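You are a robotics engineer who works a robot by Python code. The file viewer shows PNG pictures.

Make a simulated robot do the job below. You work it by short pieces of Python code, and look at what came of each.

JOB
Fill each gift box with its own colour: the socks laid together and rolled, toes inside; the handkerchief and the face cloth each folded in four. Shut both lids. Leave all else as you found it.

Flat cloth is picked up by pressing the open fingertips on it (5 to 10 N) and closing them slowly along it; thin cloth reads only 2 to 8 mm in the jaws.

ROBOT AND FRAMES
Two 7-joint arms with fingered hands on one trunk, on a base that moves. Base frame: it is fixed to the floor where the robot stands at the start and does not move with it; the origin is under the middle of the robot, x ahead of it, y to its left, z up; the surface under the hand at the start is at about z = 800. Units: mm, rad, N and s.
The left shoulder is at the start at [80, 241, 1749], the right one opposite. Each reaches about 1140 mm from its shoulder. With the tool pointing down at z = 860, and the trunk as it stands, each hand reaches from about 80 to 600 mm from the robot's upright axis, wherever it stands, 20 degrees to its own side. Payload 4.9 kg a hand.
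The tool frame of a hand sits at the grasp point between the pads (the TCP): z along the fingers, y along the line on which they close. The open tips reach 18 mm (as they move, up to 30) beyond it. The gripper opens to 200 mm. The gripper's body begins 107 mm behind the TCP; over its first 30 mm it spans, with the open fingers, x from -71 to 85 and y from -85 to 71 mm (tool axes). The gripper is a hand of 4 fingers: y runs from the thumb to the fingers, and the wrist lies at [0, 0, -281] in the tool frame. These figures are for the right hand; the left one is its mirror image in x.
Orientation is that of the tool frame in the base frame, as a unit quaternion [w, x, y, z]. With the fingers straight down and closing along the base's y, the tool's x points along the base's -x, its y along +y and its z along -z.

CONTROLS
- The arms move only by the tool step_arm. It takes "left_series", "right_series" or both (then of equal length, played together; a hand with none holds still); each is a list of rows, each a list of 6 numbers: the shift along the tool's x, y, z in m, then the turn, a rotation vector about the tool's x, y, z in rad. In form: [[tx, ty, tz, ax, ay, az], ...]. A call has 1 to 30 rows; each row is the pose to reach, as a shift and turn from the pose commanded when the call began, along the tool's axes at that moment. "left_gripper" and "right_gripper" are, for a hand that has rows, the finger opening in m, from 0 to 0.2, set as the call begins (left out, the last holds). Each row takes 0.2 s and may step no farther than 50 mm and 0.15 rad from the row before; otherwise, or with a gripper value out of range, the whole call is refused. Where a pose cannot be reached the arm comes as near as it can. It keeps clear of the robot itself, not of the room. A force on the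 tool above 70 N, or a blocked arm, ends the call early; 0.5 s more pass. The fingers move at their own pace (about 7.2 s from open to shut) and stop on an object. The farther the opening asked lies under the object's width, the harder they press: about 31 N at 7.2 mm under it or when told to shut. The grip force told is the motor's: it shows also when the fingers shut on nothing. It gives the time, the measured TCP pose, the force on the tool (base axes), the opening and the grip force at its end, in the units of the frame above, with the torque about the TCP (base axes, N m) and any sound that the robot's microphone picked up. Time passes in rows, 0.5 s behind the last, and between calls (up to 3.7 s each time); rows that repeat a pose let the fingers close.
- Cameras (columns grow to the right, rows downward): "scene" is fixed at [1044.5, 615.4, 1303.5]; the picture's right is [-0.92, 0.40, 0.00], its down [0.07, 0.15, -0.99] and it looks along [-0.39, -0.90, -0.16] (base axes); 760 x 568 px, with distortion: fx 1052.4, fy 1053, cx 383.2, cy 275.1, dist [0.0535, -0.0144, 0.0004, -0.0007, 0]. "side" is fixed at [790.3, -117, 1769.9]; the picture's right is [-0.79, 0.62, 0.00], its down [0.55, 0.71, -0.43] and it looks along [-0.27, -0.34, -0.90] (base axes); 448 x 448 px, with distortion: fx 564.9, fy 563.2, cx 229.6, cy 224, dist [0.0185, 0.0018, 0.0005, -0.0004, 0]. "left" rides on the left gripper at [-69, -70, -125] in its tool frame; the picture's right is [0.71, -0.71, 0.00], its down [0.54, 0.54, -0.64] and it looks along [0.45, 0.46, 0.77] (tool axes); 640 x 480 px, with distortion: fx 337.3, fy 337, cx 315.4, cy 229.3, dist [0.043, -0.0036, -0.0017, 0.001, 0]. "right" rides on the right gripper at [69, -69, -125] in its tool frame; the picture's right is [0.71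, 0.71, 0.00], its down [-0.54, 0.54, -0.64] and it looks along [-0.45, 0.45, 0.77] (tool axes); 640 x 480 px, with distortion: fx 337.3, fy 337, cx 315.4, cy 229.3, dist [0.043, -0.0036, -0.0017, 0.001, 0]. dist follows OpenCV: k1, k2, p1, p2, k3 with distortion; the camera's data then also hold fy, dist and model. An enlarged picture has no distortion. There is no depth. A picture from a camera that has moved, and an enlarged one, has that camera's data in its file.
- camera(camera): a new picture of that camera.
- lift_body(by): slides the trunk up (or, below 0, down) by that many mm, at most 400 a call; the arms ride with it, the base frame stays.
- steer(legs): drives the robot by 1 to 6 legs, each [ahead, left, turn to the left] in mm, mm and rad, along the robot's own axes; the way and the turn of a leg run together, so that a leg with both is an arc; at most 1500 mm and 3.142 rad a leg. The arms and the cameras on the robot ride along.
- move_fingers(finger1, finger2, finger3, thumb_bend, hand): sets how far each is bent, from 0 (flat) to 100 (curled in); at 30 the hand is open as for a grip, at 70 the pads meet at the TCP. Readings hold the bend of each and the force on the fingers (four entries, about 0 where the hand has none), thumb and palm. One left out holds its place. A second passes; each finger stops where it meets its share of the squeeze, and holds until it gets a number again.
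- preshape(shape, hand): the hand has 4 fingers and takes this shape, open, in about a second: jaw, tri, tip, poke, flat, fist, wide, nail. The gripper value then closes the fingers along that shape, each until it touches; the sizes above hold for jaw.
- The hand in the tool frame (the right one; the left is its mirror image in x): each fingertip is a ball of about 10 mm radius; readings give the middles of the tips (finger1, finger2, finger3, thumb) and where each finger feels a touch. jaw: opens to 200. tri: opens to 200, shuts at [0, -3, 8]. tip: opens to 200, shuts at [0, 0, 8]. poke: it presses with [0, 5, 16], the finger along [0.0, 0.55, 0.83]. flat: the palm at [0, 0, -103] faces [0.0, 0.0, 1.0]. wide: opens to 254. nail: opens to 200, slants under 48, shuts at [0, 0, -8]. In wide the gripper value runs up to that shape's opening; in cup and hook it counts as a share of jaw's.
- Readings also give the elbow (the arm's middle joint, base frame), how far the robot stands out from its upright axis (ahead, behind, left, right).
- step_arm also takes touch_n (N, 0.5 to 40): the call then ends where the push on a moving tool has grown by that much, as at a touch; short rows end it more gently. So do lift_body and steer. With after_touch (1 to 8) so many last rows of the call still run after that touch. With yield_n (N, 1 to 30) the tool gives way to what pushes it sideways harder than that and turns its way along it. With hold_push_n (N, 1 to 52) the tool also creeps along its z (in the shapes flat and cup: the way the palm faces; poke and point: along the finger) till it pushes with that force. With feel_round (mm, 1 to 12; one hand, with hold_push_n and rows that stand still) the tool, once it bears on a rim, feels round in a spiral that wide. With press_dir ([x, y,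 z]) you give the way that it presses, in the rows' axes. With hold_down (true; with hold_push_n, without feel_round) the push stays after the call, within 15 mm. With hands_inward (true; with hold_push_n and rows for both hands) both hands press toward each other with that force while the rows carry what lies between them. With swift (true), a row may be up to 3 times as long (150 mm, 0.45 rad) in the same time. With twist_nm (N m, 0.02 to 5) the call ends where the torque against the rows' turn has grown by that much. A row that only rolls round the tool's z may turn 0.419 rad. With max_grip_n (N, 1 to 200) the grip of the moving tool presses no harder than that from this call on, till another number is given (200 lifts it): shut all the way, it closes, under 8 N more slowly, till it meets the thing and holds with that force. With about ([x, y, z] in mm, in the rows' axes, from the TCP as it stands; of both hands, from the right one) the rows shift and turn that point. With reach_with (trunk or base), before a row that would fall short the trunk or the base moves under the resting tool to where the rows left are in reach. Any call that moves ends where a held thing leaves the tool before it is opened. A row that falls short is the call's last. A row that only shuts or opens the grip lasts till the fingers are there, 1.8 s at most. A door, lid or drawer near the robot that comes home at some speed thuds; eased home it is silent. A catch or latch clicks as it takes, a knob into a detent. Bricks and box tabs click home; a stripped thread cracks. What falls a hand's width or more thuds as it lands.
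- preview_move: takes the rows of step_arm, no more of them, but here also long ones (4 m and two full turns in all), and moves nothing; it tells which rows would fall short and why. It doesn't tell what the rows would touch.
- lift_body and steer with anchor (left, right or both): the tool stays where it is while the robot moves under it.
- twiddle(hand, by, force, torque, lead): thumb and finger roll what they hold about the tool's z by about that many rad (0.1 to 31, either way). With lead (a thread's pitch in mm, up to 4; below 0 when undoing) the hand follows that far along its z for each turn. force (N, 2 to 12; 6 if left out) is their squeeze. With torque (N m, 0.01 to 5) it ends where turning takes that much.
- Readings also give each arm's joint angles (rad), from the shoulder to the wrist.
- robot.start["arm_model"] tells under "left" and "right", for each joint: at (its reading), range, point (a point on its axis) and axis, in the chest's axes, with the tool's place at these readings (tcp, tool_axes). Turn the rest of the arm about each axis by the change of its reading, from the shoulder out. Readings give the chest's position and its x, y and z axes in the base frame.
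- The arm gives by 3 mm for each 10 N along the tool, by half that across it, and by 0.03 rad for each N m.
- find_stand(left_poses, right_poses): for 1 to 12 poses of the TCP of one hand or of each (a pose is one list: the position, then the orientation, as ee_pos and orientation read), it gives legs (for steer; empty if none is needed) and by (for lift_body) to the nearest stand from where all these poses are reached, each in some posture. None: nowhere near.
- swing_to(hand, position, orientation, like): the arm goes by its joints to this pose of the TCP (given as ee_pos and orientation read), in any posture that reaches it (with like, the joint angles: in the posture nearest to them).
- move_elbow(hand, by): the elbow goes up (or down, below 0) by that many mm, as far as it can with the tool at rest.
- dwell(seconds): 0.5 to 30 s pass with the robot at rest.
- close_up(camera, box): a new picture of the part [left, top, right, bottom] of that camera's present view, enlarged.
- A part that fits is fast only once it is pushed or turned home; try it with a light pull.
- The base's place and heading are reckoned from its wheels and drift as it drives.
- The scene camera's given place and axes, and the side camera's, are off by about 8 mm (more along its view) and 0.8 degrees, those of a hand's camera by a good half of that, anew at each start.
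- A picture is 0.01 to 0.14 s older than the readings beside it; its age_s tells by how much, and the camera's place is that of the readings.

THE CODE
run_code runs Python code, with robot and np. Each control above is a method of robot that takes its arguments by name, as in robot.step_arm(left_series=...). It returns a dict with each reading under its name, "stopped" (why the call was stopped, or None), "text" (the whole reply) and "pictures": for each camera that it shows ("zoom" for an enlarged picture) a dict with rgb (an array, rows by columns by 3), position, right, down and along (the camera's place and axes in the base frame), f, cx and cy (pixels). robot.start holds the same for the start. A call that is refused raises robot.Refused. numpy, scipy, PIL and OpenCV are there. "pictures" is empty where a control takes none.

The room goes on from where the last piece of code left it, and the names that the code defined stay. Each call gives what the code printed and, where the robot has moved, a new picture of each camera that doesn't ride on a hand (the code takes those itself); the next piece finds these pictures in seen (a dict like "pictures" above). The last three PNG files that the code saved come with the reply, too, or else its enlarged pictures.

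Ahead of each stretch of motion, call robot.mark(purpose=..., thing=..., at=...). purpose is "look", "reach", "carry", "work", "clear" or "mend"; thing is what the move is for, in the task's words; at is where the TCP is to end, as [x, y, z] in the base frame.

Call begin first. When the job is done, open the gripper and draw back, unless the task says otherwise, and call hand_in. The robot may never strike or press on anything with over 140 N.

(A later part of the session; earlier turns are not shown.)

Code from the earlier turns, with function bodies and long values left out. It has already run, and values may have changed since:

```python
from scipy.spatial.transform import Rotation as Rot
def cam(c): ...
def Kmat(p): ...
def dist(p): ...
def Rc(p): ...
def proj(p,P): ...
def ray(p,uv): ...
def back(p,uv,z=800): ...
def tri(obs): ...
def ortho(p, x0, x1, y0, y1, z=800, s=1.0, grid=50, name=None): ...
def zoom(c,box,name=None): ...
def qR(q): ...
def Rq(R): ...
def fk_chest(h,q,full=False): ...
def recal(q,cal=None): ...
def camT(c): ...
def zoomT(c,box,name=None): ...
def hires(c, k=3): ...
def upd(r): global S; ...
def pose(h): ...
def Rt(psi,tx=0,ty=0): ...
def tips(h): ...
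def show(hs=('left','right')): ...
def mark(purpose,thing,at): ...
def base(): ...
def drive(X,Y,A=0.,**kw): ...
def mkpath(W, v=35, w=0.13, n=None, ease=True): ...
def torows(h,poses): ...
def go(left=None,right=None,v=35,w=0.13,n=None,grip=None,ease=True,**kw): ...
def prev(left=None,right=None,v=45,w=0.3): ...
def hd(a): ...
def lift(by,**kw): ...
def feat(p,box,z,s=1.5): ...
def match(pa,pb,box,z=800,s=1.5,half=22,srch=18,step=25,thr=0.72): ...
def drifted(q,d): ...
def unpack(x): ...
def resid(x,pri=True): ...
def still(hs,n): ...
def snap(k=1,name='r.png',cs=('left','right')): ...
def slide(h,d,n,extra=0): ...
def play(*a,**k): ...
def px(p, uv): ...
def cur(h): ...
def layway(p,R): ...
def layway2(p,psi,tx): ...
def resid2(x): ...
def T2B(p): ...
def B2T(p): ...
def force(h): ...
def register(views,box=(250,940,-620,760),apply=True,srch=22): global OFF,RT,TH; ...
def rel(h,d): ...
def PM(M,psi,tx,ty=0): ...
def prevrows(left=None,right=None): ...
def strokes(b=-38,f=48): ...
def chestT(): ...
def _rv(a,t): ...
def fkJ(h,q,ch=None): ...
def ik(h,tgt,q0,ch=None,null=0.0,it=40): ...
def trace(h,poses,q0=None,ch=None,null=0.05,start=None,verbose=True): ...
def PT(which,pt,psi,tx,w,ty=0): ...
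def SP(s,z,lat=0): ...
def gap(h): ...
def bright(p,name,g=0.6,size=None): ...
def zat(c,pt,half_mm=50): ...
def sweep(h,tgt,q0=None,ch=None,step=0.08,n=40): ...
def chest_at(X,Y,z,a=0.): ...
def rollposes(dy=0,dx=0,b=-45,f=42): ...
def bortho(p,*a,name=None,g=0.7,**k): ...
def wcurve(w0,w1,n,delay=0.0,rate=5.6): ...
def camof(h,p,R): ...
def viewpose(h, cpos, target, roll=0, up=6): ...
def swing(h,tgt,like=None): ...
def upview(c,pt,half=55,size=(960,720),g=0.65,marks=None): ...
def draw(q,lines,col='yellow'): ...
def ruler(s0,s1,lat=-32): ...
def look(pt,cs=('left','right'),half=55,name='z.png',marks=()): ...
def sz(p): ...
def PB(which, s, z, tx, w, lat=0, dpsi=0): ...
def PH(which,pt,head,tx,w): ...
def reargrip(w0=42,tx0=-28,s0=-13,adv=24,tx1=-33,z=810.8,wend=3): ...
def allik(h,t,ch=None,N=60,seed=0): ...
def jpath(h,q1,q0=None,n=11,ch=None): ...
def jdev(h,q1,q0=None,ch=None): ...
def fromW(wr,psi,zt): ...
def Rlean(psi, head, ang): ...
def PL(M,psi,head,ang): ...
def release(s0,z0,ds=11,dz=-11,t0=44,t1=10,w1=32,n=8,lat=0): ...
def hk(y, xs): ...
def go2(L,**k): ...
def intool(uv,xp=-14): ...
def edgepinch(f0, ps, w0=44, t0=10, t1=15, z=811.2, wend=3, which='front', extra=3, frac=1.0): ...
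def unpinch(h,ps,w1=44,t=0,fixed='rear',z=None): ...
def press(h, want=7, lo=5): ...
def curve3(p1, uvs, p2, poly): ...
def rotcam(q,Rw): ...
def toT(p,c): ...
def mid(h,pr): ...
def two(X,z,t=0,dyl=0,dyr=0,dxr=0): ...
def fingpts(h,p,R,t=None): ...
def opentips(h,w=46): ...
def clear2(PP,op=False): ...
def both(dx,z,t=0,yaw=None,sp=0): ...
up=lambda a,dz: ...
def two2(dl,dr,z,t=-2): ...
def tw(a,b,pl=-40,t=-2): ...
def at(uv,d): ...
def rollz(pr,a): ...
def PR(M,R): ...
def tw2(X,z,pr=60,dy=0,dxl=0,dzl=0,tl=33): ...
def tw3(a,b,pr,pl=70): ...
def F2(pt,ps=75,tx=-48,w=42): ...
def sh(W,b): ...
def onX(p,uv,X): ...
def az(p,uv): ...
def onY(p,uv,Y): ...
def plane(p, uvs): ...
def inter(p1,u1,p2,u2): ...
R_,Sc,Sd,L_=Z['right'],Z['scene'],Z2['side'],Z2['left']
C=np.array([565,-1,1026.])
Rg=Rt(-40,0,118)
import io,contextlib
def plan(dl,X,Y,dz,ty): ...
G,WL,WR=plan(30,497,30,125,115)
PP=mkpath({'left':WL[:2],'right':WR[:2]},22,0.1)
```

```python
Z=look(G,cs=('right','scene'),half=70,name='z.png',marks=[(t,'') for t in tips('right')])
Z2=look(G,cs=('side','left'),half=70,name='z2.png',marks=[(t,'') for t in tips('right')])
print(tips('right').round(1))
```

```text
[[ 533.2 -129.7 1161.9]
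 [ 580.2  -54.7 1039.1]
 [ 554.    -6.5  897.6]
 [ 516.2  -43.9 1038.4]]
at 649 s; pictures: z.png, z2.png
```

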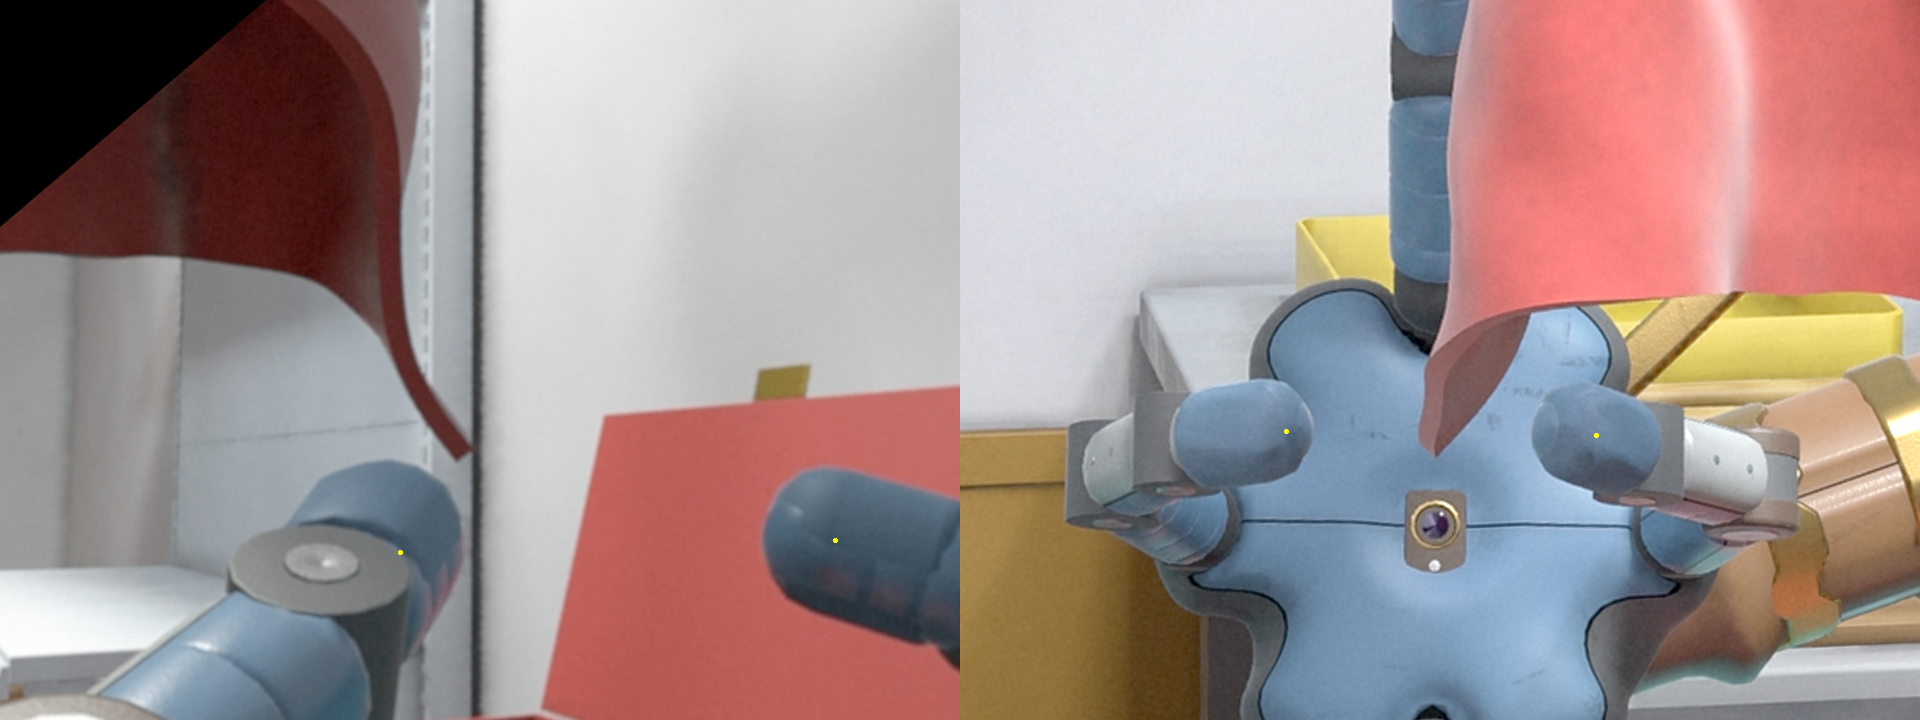

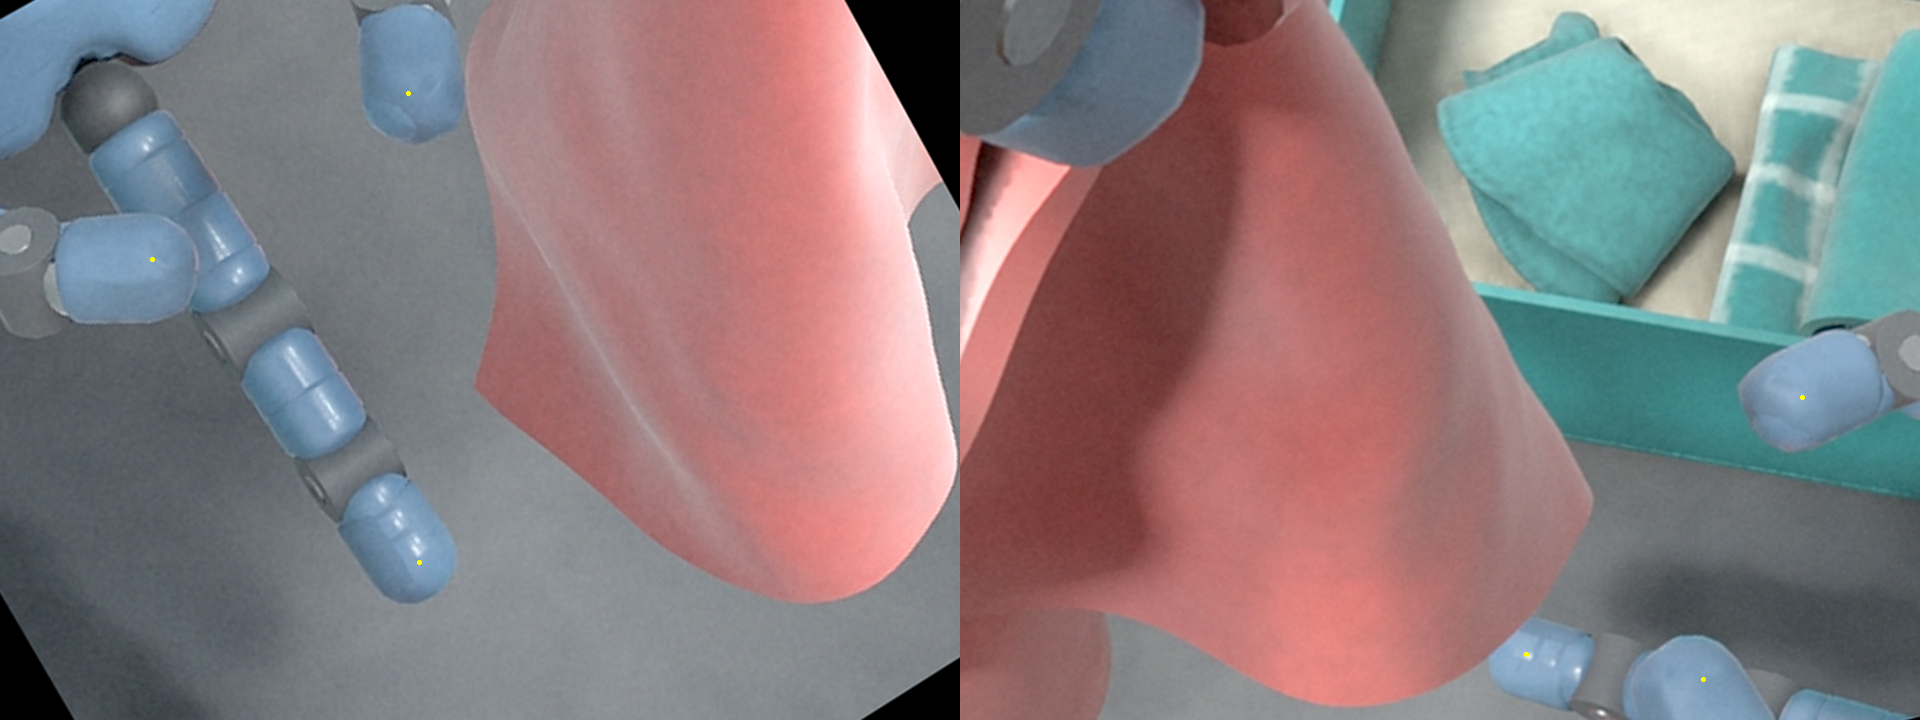

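```python
R_,Sc,Sd,L_=Z['right'],Z['scene'],Z2['side'],Z2['left']
Cc=tri([(R_,(470,452)),(Sc,(476+16,456)),(Sd,(475,387))]);print(Cc)
print(tri([(R_,(470,452)),(Sd,(475,387))]))
E1=curve3(R_,[(445,422),(420,385),(402,335),(393,250),(388,160)],Sd,[(475,387),(488,345),(497,290),(496,230),(488,170),(470,110),(470,40)])
E2=curve3(Sd,[(520,425),(570,463),(620,503),(690,560)],R_,[(462,458),(425,410),(395,360),(365,320),(330,288),(280,272),(200,258)])
p,R=cur('right');print(R.round(2))
for E in (E1,E2): print(((E-Cc[0])@R).round())
```

```text
(array([ 557. ,   16.9, 1052.1]), array([1.3, 1. , 1.4]))
(array([ 557.4,   17. , 1053. ]), array([1.1, 1.1]))
(445, 422) (array([ 548.2,   11.1, 1058.4]), array([0., 0.]))
(420, 385) (array([ 540.5,    5.1, 1064.5]), array([0., 0.]))
(402, 335) (array([ 533.7,   -2.6, 1072.3]), array([0., 0.]))
(393, 250) (array([ 526.9,  -14.9, 1084.2]), array([0., 0.]))
(388, 160) (array([ 524.9,  -17.3, 1098. ]), array([0., 0.]))
(520, 425) (array([ 558.5,   28.9, 1054.2]), array([0., 0.]))
(570, 463) (array([ 559.6,   43.4, 1061.3]), array([0., 0.]))
(620, 503) (array([ 561.2,   58. , 1069.2]), array([0., 0.]))
(690, 560) (array([ 563.4,   77.8, 1079.5]), array([0., 0.]))
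[[-0.07  0.98  0.16]
 [-0.42 -0.17  0.89]
 [ 0.91  0.    0.42]]
[[  9.  -8.  -4.]
 [ 17. -14.  -8.]
 [ 28. -20. -13.]
 [ 45. -24. -20.]
 [ 58. -26. -16.]]
[[-3. -1. 12.]
 [-3. -2. 28.]
 [-2. -3. 45.]
 [-1. -4. 67.]]
at 649 s; pictures: none, as the robot has not moved
```

```python
Gp=Cc[0]+R@np.array([15,-10.5,15.5])
Rg2=R@Rot.from_euler('z',-15,degrees=True).as_matrix()
W=[PR(Gp-35*Rg2[:,2],R@Rot.from_euler('z',-9,degrees=True).as_matrix()),PR(Gp,Rg2)]
r=prev(None,W)
mark('reach','red face cloth',W[-1][0])
if 'every row' in r['text']:
    r=go(right=W,v=22)
    show(['right'])
    Z=look(Gp,cs=('right','side'),half=45,name='z.png')
```

```text
every row is in reach
right fingertips at the last pose, as now bent (base frame): [[437.0, -236.0, 1191.0], [536.0, -212.0, 1080.0], [566.0, -179.0, 935.0], [488.0, -172.0, 1064.0]]
t 650.8 stopped None
right [ 547.6   18.2 1068.7] psi 137.9 z [0.15 0.89 0.43] F [ 1.6 -3.2 -0.3] w 45.0 gf 0.0 ff [0.0, 0.1, 0.1, 0.0, 0.0, 0.0]
   tips [[146.0, -0.5, -13.4], [0.0, 33.0, 8.5], [-146.4, -0.9, -12.8], [-0.5, -31.9, 7.9]] q [1.627, 0.342, -1.792, 1.478, 2.398, -1.386, -0.541] el [ 101. -265. 1056.]
at 651 s; pictures: scene, side, z.png
```

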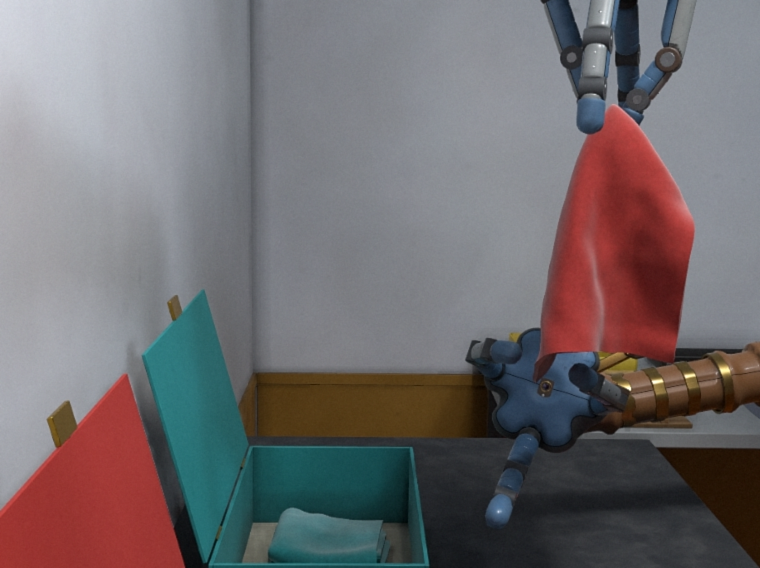

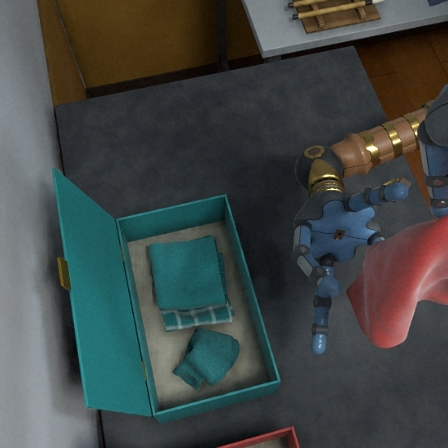

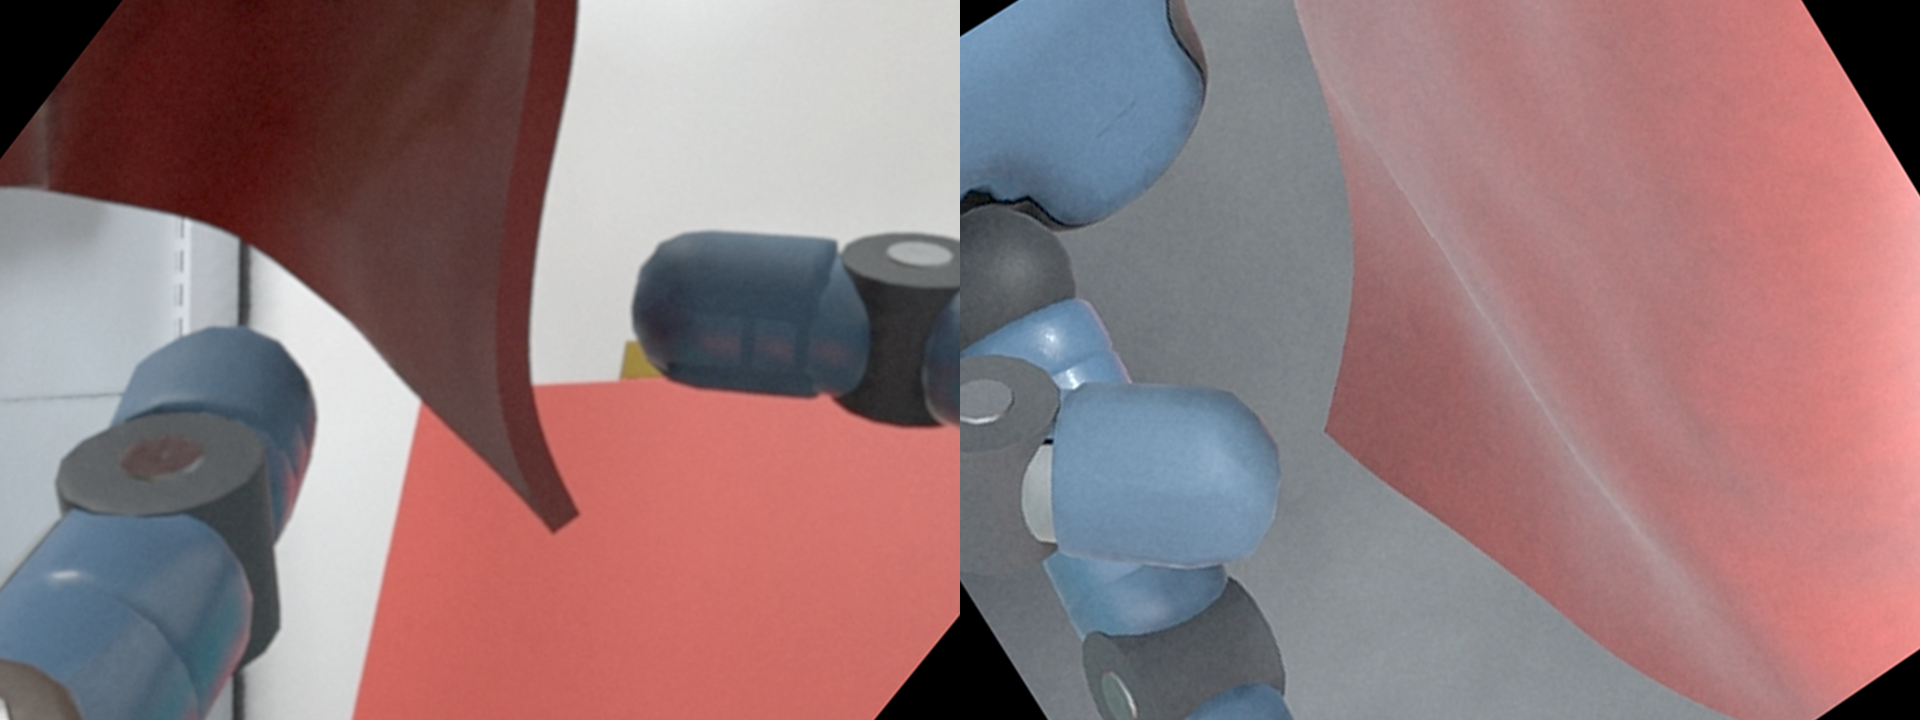

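```python
r=play(still(['right'],10),{'right':0})
show(['right']);print(gap('right'),gap('left'))
Z=look(Gp,cs=('right','scene'),half=45,name='z.png')
```

```text
t 656.3 stopped None
right [ 547.4   18.3 1068.6] psi 137.9 z [0.15 0.89 0.43] F [ 1.7 -2.9 -0.1] w 0.0 gf 14.2 ff [0.0, 0.0, 0.1, 0.0, 0.1, 0.0]
   tips [[116.1, 1.0, 6.6], [-0.4, 13.3, 10.3], [-116.9, 0.3, 5.9], [-0.1, -4.2, 11.7]] q [1.628, 0.342, -1.794, 1.48, 2.398, -1.384, -0.541] el [ 101. -265. 1056.]
17.6 20.3
at 656 s; pictures: scene, side, z.png
```

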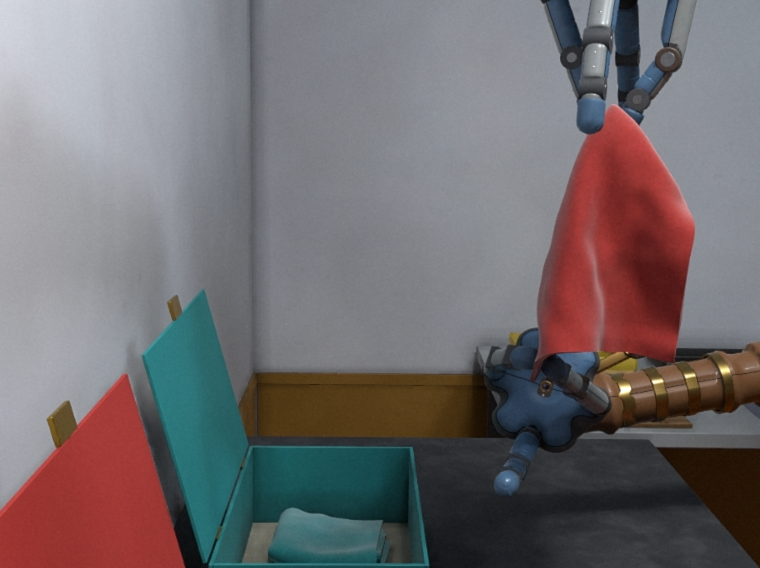

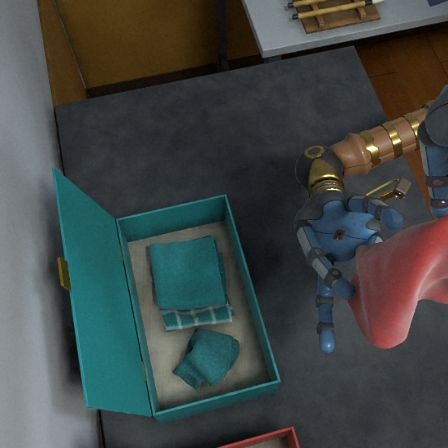

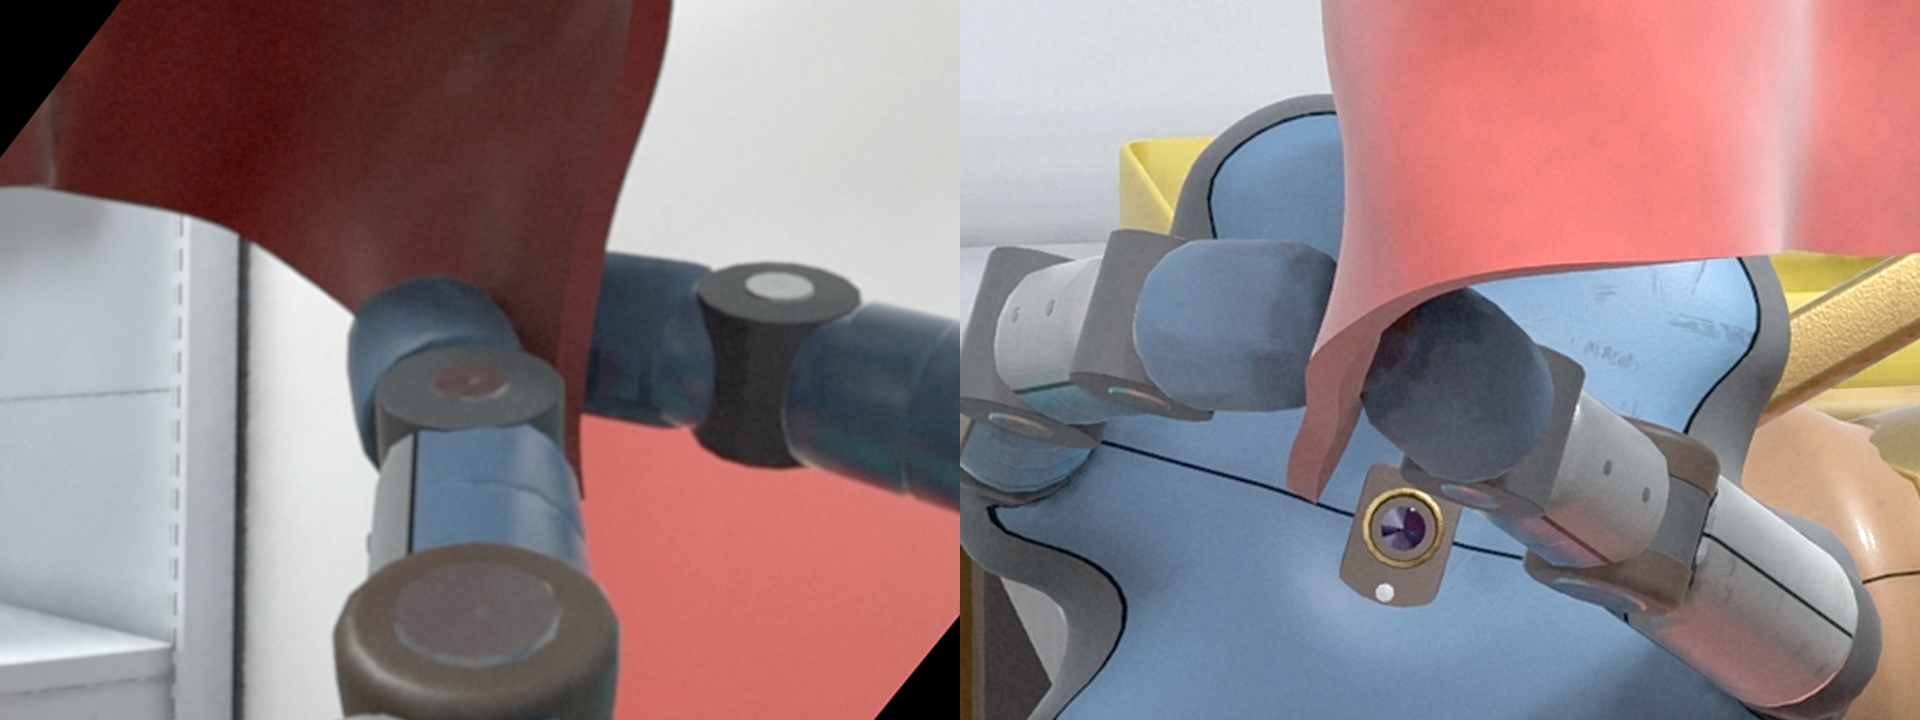

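```python
WR=[PM((545,-20,1095),-12,0,98),PM((535,-65,1140),-10,0,60),PM((528,-65,1190),-8,0,25),PM((525,-55,1205),-8,0,8)]
WL=[PM((490,90,1255),-18,0,-10),PM((488,135,1180),-10,0,-30),PM((488,135,1110),-3,0,-50),PM((490,130,1065),0,0,-62)]
r=prev(WL,WR);o=trace('left',WL);o=trace('right',WR)
PP=mkpath({'left':WL,'right':WR},28,0.12);print(len(PP['left']),clear2(PP))
print([int(np.linalg.norm(mid('left',a)-mid('right',b))) for a,b in zip(PP['left'],PP['right'])])
```

```text
every row is in reach
left fingertips at the last pose, as now bent (base frame): [[478.0, -122.0, 1183.0], [506.0, -80.0, 1063.0], [522.0, -21.0, 965.0], [489.0, -70.0, 1064.0]]
right fingertips at the last pose, as now bent (base frame): [[518.0, -159.0, 1222.0], [470.0, -264.0, 1202.0], [397.0, -356.0, 1190.0], [454.0, -254.0, 1202.0]]
0 [ 0.53  1.68 -1.5   2.12  1.75 -1.41  1.28] mg 0.44 j4 e 0.000 el [ 476.  551. 1533.]
1 [ 0.87  1.38 -1.59  2.24  1.61 -1.19  1.16] mg 0.33 j4 e 0.000 el [ 388.  671. 1395.]
2 [ 1.14  1.08 -1.78  2.2   1.56 -0.97  0.9 ] mg 0.37 j4 e 0.000 el [ 272.  701. 1262.]
3 [ 1.3   0.91 -1.9   2.09  1.67 -0.88  0.6 ] mg 0.47 j4 e 0.000 el [ 203.  684. 1194.]
0 [ 1.65  0.68 -1.92  1.73  2.41 -1.09 -0.17] mg 0.22 j1 e 0.000 el [  87. -392. 1124.]
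1 [ 1.47  1.3  -1.88  2.09  2.12 -0.78  0.4 ] mg 0.40 j1 e 0.000 el [ 152. -541. 1350.]
2 [ 1.17  1.81 -1.78  2.25  1.84 -0.86  1.08] mg 0.31 j4 e 0.000 el [ 278. -505. 1578.]
3 [ 0.99  1.8  -1.68  2.24  1.72 -1.21  1.36] mg 0.32 j4 e 0.000 el [ 345. -460. 1581.]
18 [122, 121, 123, 116, 109, 103, 97, 93, 88, 82, 77, 74, 72, 70, 70, 71, 69, 68]
[223, 214, 205, 201, 200, 201, 205, 209, 210, 206, 205, 207, 211, 216, 224, 231, 234, 234]
at 656 s; pictures: scene, side
```

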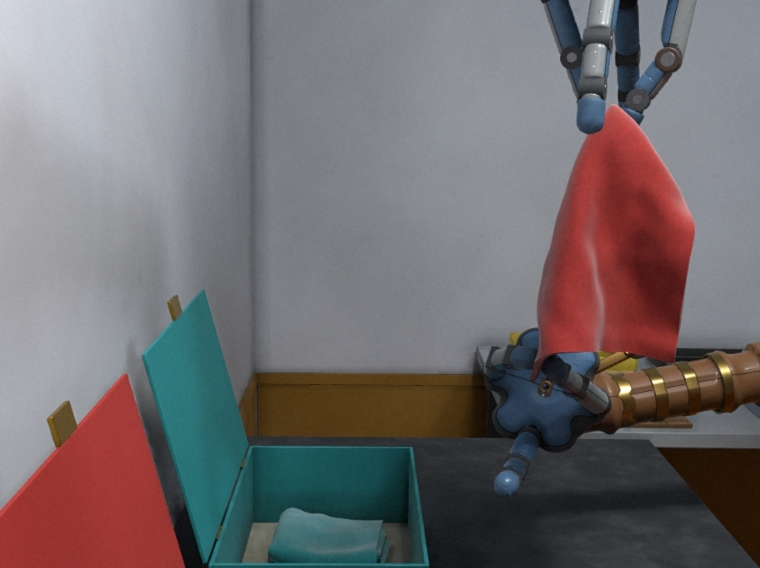

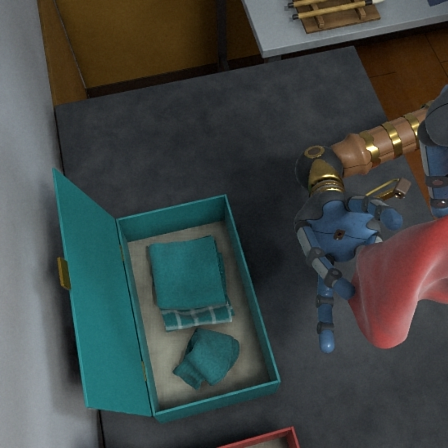

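```python
WL=[PM((490,90,1255),-18,0,-10),PM((488,135,1180),-10,0,-30),PM((492,125,1118),-3,0,-50),PM((495,110,1082),0,0,-62)]
PP=mkpath({'left':WL,'right':WR},28,0.12);print(min(clear2(PP)),max(int(np.linalg.norm(mid('left',a)-mid('right',b))) for a,b in zip(PP['left'],PP['right'])))
mark('work','red face cloth',WR[-1][0])
r=play(PP)
print(gap('left'),gap('right'))
if gap('right')>17:
    W=[PM((495,112,1075),0,0,-64),PM((495,135,1045),0,0,-70),PM((495,175,1015),0,0,-78)]
    rows=[cur('left')]*2+mkpath({'left':W},n=8)['left']
    mark('clear','red face cloth',W[-1][0])
    r=play({'left':rows},{'left':46})
show();print(gap('left'),gap('right'))
Z=look([520,-30,1030],cs=('scene','left'),half=190,name='z.png')
Z2=look([520,-30,1030],cs=('side','right'),half=160,name='z2.png')
```

```text
52 223
21.1 17.6
t 664.3 stopped None
left [ 494.4  183.4 1016.7] psi -0.8 z [ 0.   -0.98 -0.21] F [-0.9 -1.8  5. ] w 47.2 gf 0.0 ff [0.0, 0.0, 0.1, 0.0, 0.0, 0.0]
   tips [[-146.4, -0.6, -13.2], [-0.4, 33.3, 7.9], [145.6, 0.4, -13.0], [0.5, -33.3, 7.9]] q [1.491, 0.777, -1.998, 1.836, 2.068, -0.988, 0.023] el [ 133.  656. 1149.]
right [ 524.8  -55.7 1213.2] psi -8.0 z [ 0.02  0.14 -0.99] F [ 2.6  1.5 -0.3] w 0.0 gf 14.1 ff [0.0, 0.0, 0.0, 0.0, 0.0, 0.1]
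   tips [[115.2, -0.4, 7.2], [-0.4, 13.3, 10.3], [-116.6, 0.2, 7.1], [-0.1, -4.2, 11.7]] q [0.977, 1.871, -1.712, 2.25, 1.754, -1.136, 1.356] el [ 343. -455. 1607.]
66.6 17.6
at 666 s; pictures: scene, side, z.png, z2.png
```

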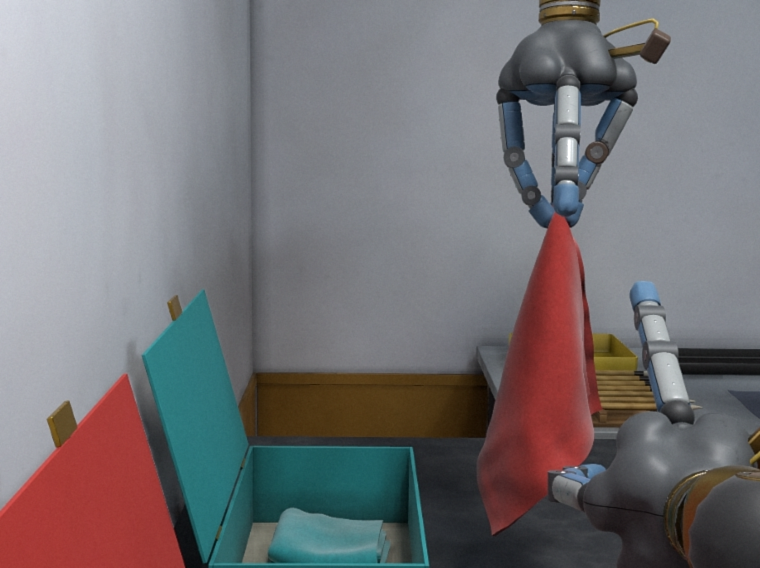

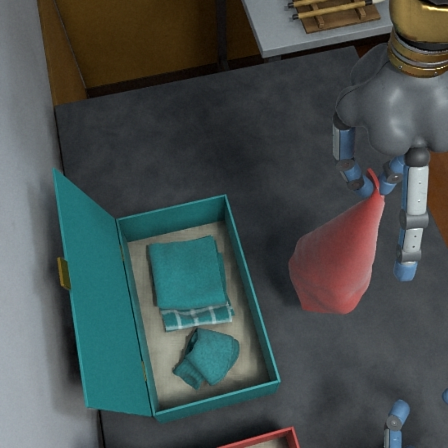

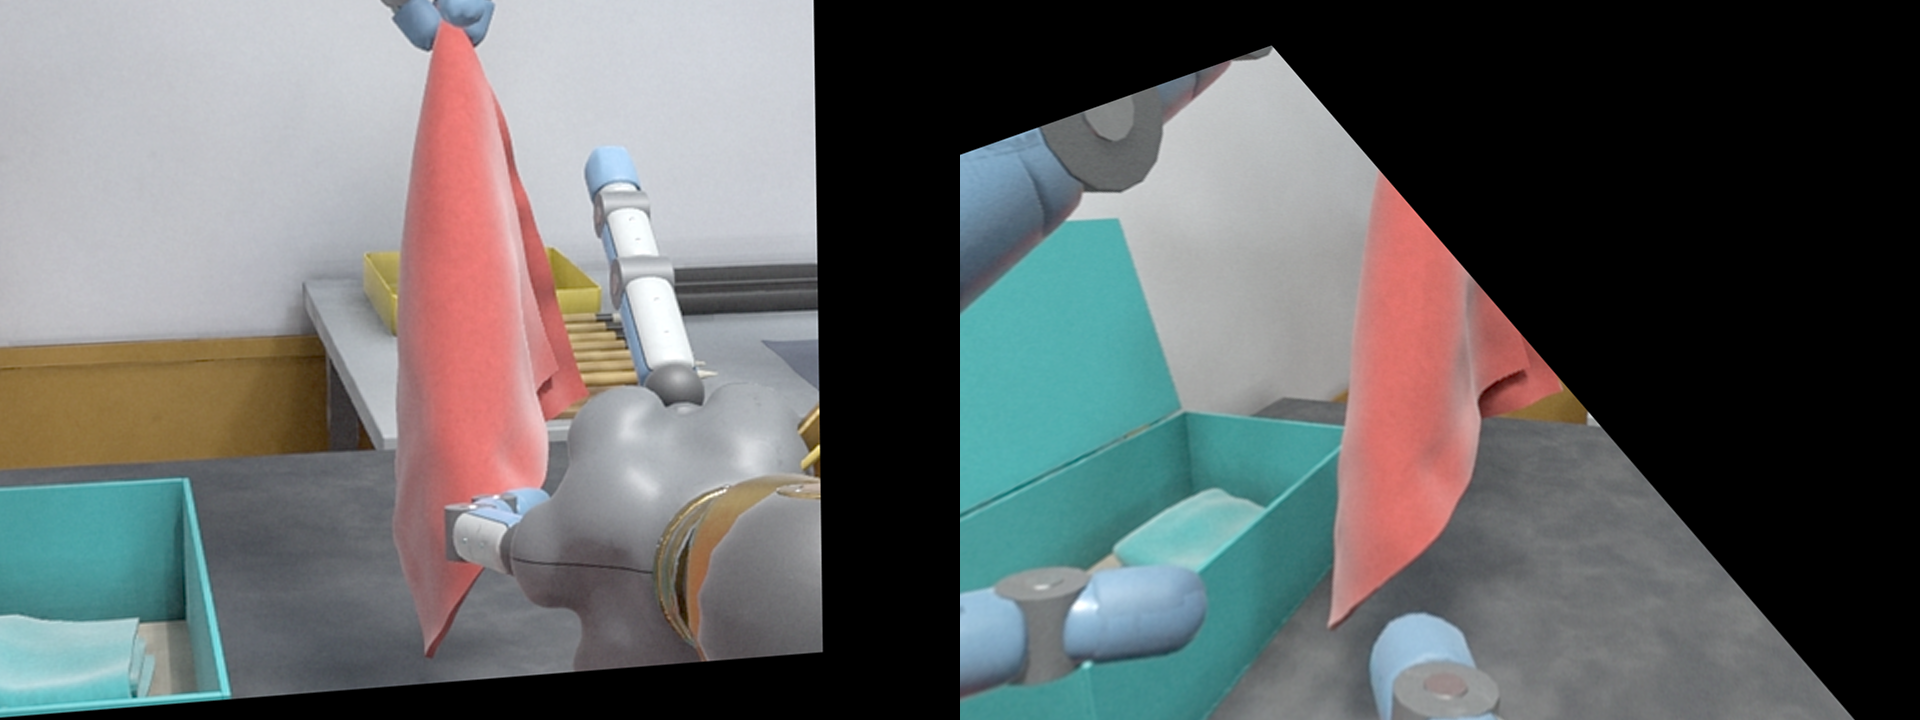

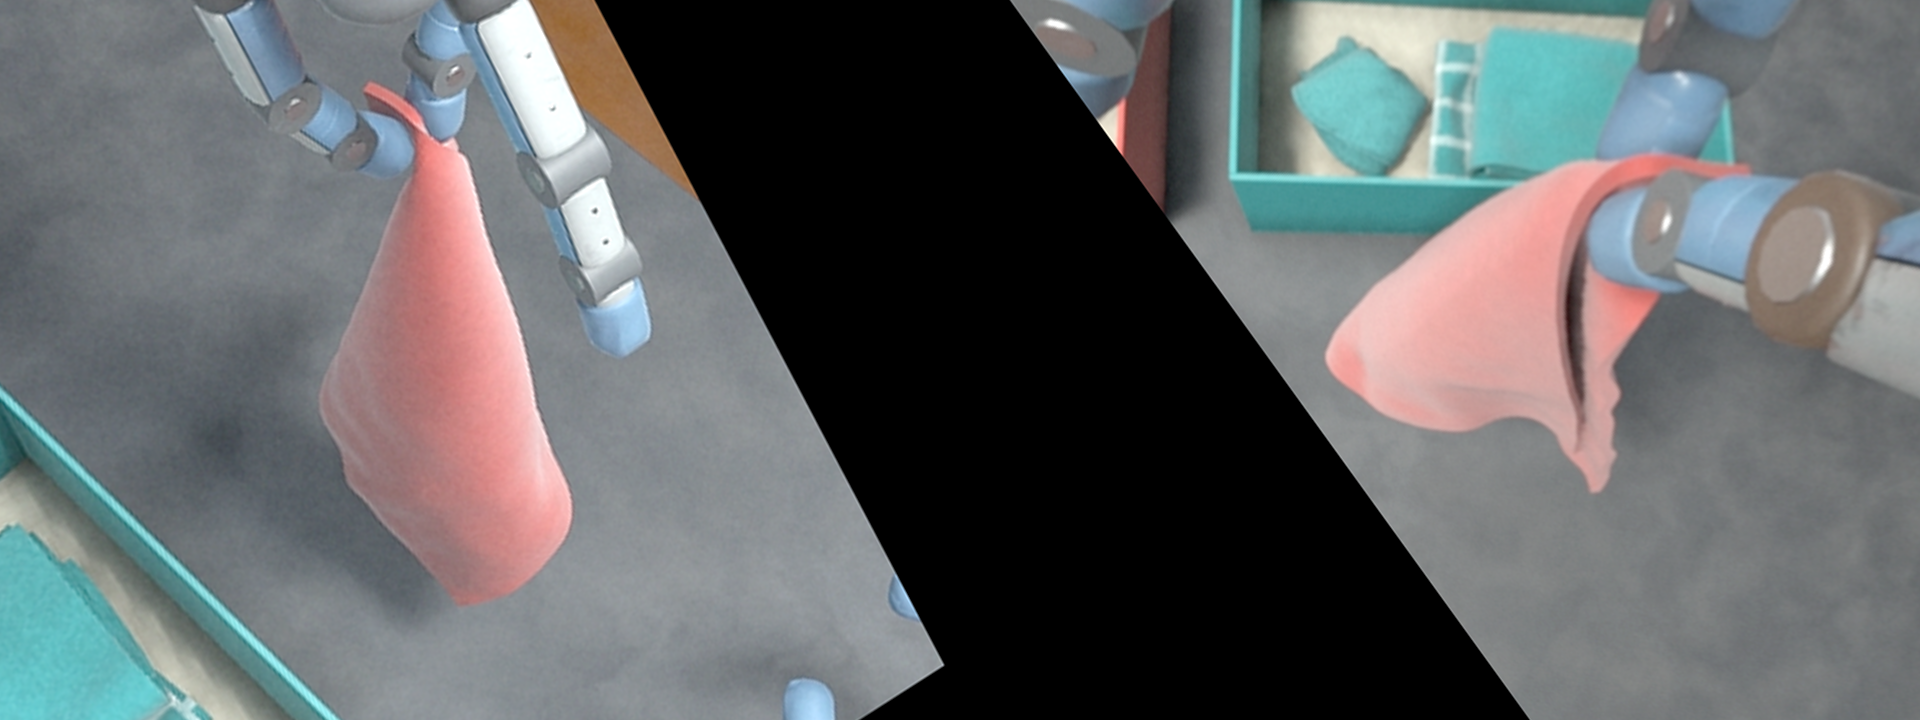

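```python
Z=look([490,-85,1000],cs=('scene','left'),half=60,name='z.png')
Z2=look([490,-85,1000],cs=('side','right'),half=60,name='z2.png')
```

```text
at 671 s; pictures: z.png, z2.png
```

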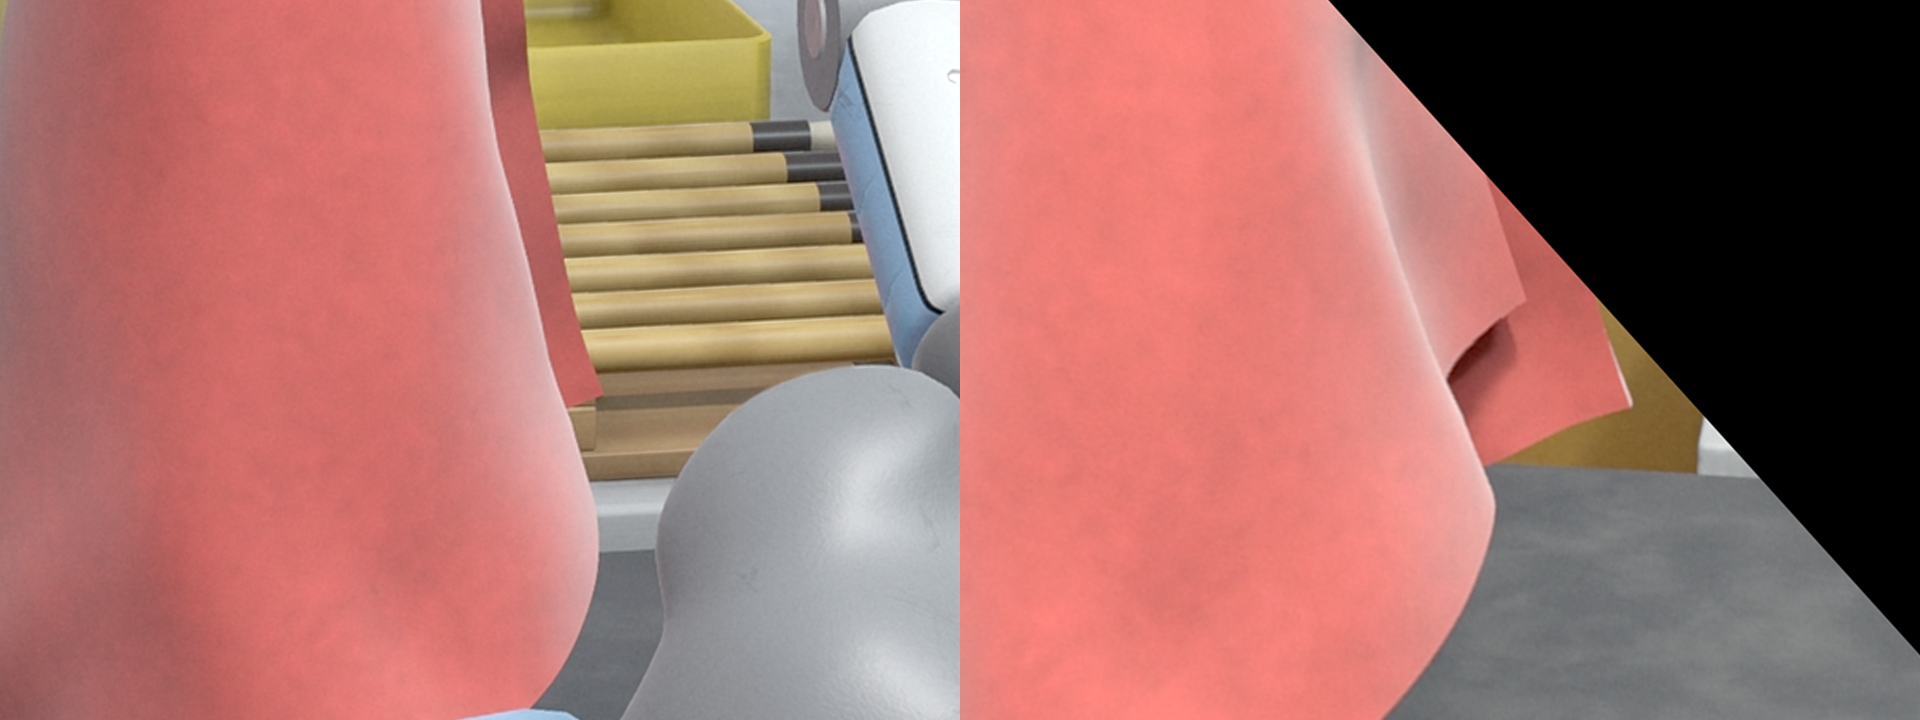

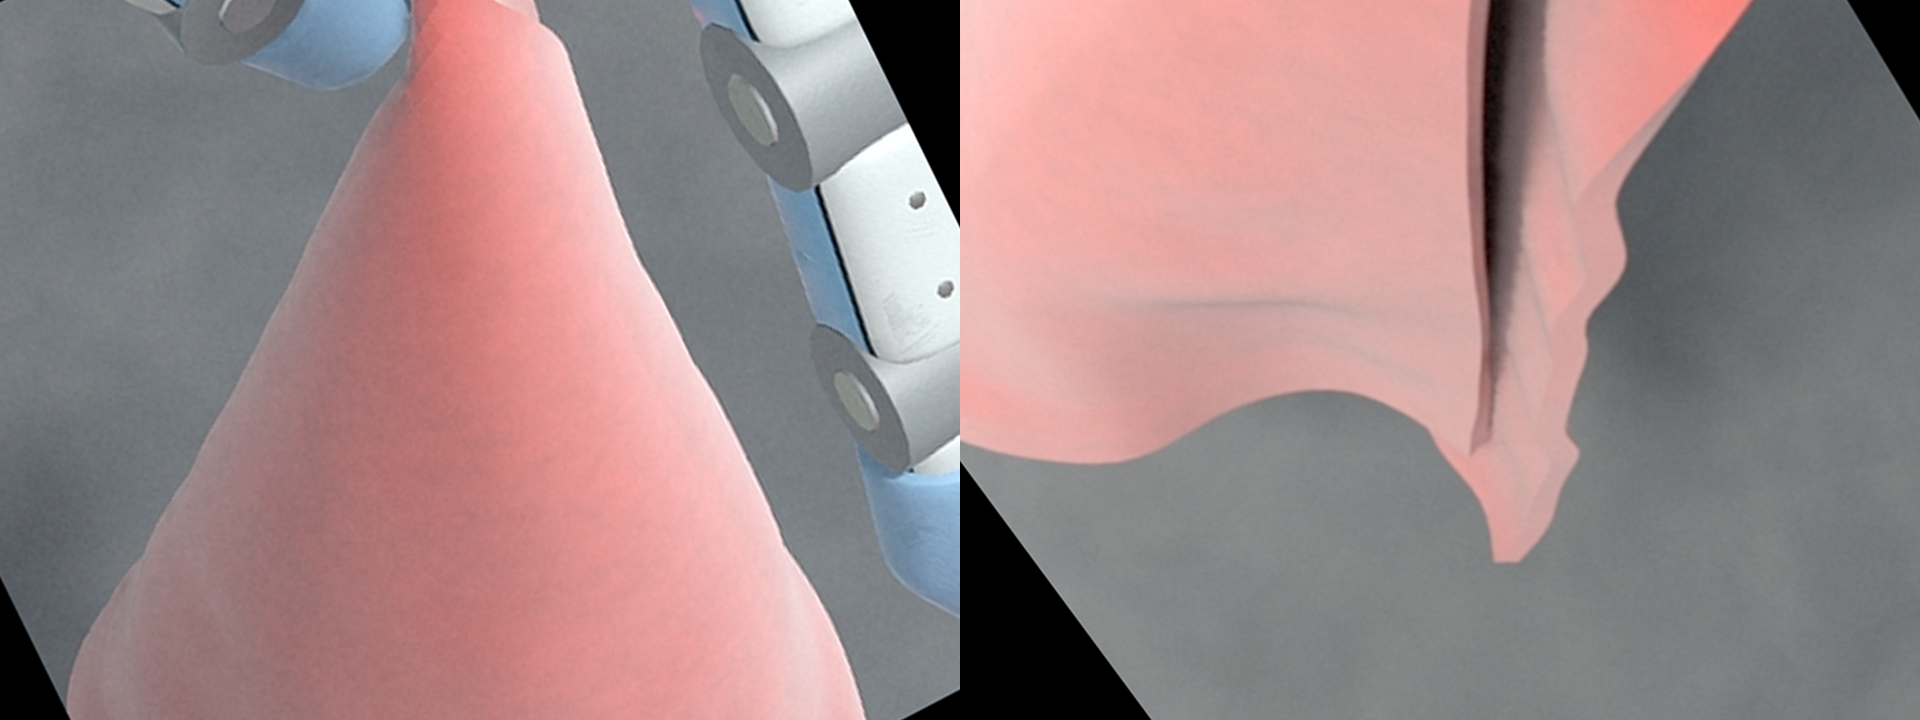

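```python
Sc,L_,R_=Z['scene'],Z['left'],Z2['right']
B2=tri([(L_,(671,406)),(R_,(547,562)),(Sc,(604,396))]);print('long',B2,tri([(L_,(671,406)),(R_,(547,562))]))
B1=tri([(L_,(566,300)),(R_,(512,455))]);print('short',B1)
E1=curve3(L_,[(655,360),(640,305)],R_,[(547,562),(572,530),(590,470),(592,420),(610,340),(640,260)])
E2=curve3(L_,[(620,420),(570,445),(530,463)],R_,[(535,562),(528,510),(500,470),(470,430),(420,398),(360,390)])
E3=curve3(L_,[(550,250),(530,180)],R_,[(512,455),(522,380),(522,300),(515,200),(515,50)])
E4=curve3(L_,[(540,320),(510,345),(488,378)],R_,[(512,455),(470,430),(420,398),(360,390),(300,402),(240,430)])
```

```text
long (array([ 460.2, -101.4,  987.9]), array([0.9, 4.3, 4.8])) (array([457.8, -99.5, 989.4]), array([1.7, 1.7]))
short (array([ 475. ,  -87.4, 1010.5]), array([1., 1.]))
(655, 360) (array([ 462.6, -102.3,  996.4]), array([0., 0.]))
(640, 305) (array([ 465.2,  -99.9, 1006.7]), array([0., 0.]))
(620, 420) (array([467.6, -95. , 987.6]), array([0., 0.]))
(570, 445) (array([475.4, -90.1, 984.3]), array([0., 0.]))
(530, 463) (array([481.3, -83.9, 982.8]), array([0., 0.]))
(550, 250) (array([ 478.4,  -85.8, 1019.2]), array([0., 0.]))
(530, 180) (array([ 481.4,  -82.8, 1031.5]), array([0., 0.]))
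(540, 320) (array([ 479. ,  -79.3, 1009.1]), array([0., 0.]))
(510, 345) (array([ 482.9,  -73.8, 1006.2]), array([0., 0.]))
(488, 378) (array([ 484.6,  -64.2, 1003.5]), array([0.1, 0.1]))
at 671 s; pictures: none, as the robot has not moved
```

```python
ax0=mid('right',cur('right'));print(ax0.round(1))
def plan2(dl,X,Y,Zz,ty=-80):
    Rz=Rot.from_euler('z',dl,degrees=True).as_matrix();ax=np.array([X,Y,Zz],float)
    B=ax+Rz@(np.array([459,-100,989.])-ax0);ph=37+dl;s_=np.r_[hd(ph)[:2],0];n_=np.r_[hd(ph+90)[:2],0]
    WR=[PM((ax+ax0)/2,-8+dl/2,0,8),PM(ax,-8+dl,0,8)]
    pre=B-50*s_+48*n_+[0,0,8];G=B+38*s_+5*n_+[0,0,36]
    WL=[PM((pre+[495,175,1015])/2+[0,20,0],(ph+90)/2,0,ty),PM(pre,ph+90,0,ty)]
    return B,WL,WR,PM(G,ph+90,0,ty)
for a in [(-82,560,-70,1205),(-90,560,-70,1205),(-95,560,-100,1205),(-95,580,-40,1205),(-100,540,-120,1205)]:
    B,WL,WR,Gl=plan2(*a)
    f=io.StringIO()
    with contextlib.redirect_stdout(f):
        r=prev(WL+[Gl],WR+[WR[-1]]);o=trace('left',WL+[Gl],verbose=False);o2=trace('right',WR,verbose=False)
    print(a,B.round(),o[-1][0].round(2),[round(float(x[1]),2) for x in o],o2[-1][0].round(2),r['text'].split('\n')[0][:110])
```

```text
[ 525.  -55. 1205.]
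(-82, 560, -70, 1205) [506. -11. 989.] [ 0.91  0.76 -2.26  2.04  2.33  0.69 -0.11] [0.25, 0.08, 0.3] [ 0.94  1.69 -1.61  2.24  1.5  -1.42  2.87] every row is in reach
(-90, 560, -70, 1205) [515.  -4. 989.] [ 0.88  0.87 -2.24  2.01  2.3   0.54  0.01] [0.28, 0.16, 0.32] [ 0.93  1.68 -1.61  2.23  1.5  -1.45  3.02] every row is in reach
(-95, 560, -100, 1205) [521. -30. 989.] [ 0.76  0.93 -2.2   1.96  2.27  0.5   0.13] [0.33, 0.23, 0.36] [ 0.99  1.68 -1.61  2.24  1.49 -1.46  3.05] every row is in reach
(-95, 580, -40, 1205) [541.  30. 989.] [ 0.92  0.96 -2.22  1.97  2.18  0.36  0.2 ] [0.3, 0.28, 0.34] [ 0.83  1.67 -1.61  2.16  1.49 -1.48  3.13] every row is in reach
(-100, 540, -120, 1205) [507. -47. 989.] [ 0.71  0.96 -2.2   1.94  2.22  0.44  0.19] [0.35, 0.27, 0.37] [ 1.05  1.66 -1.59  2.29  1.49 -1.49  3.13] right hand would fall short: row 10 (row 10: joint 6, 7 at its end (1 is at the shoulder); short by 3.0 mm and
at 674 s; pictures: scene, side
```

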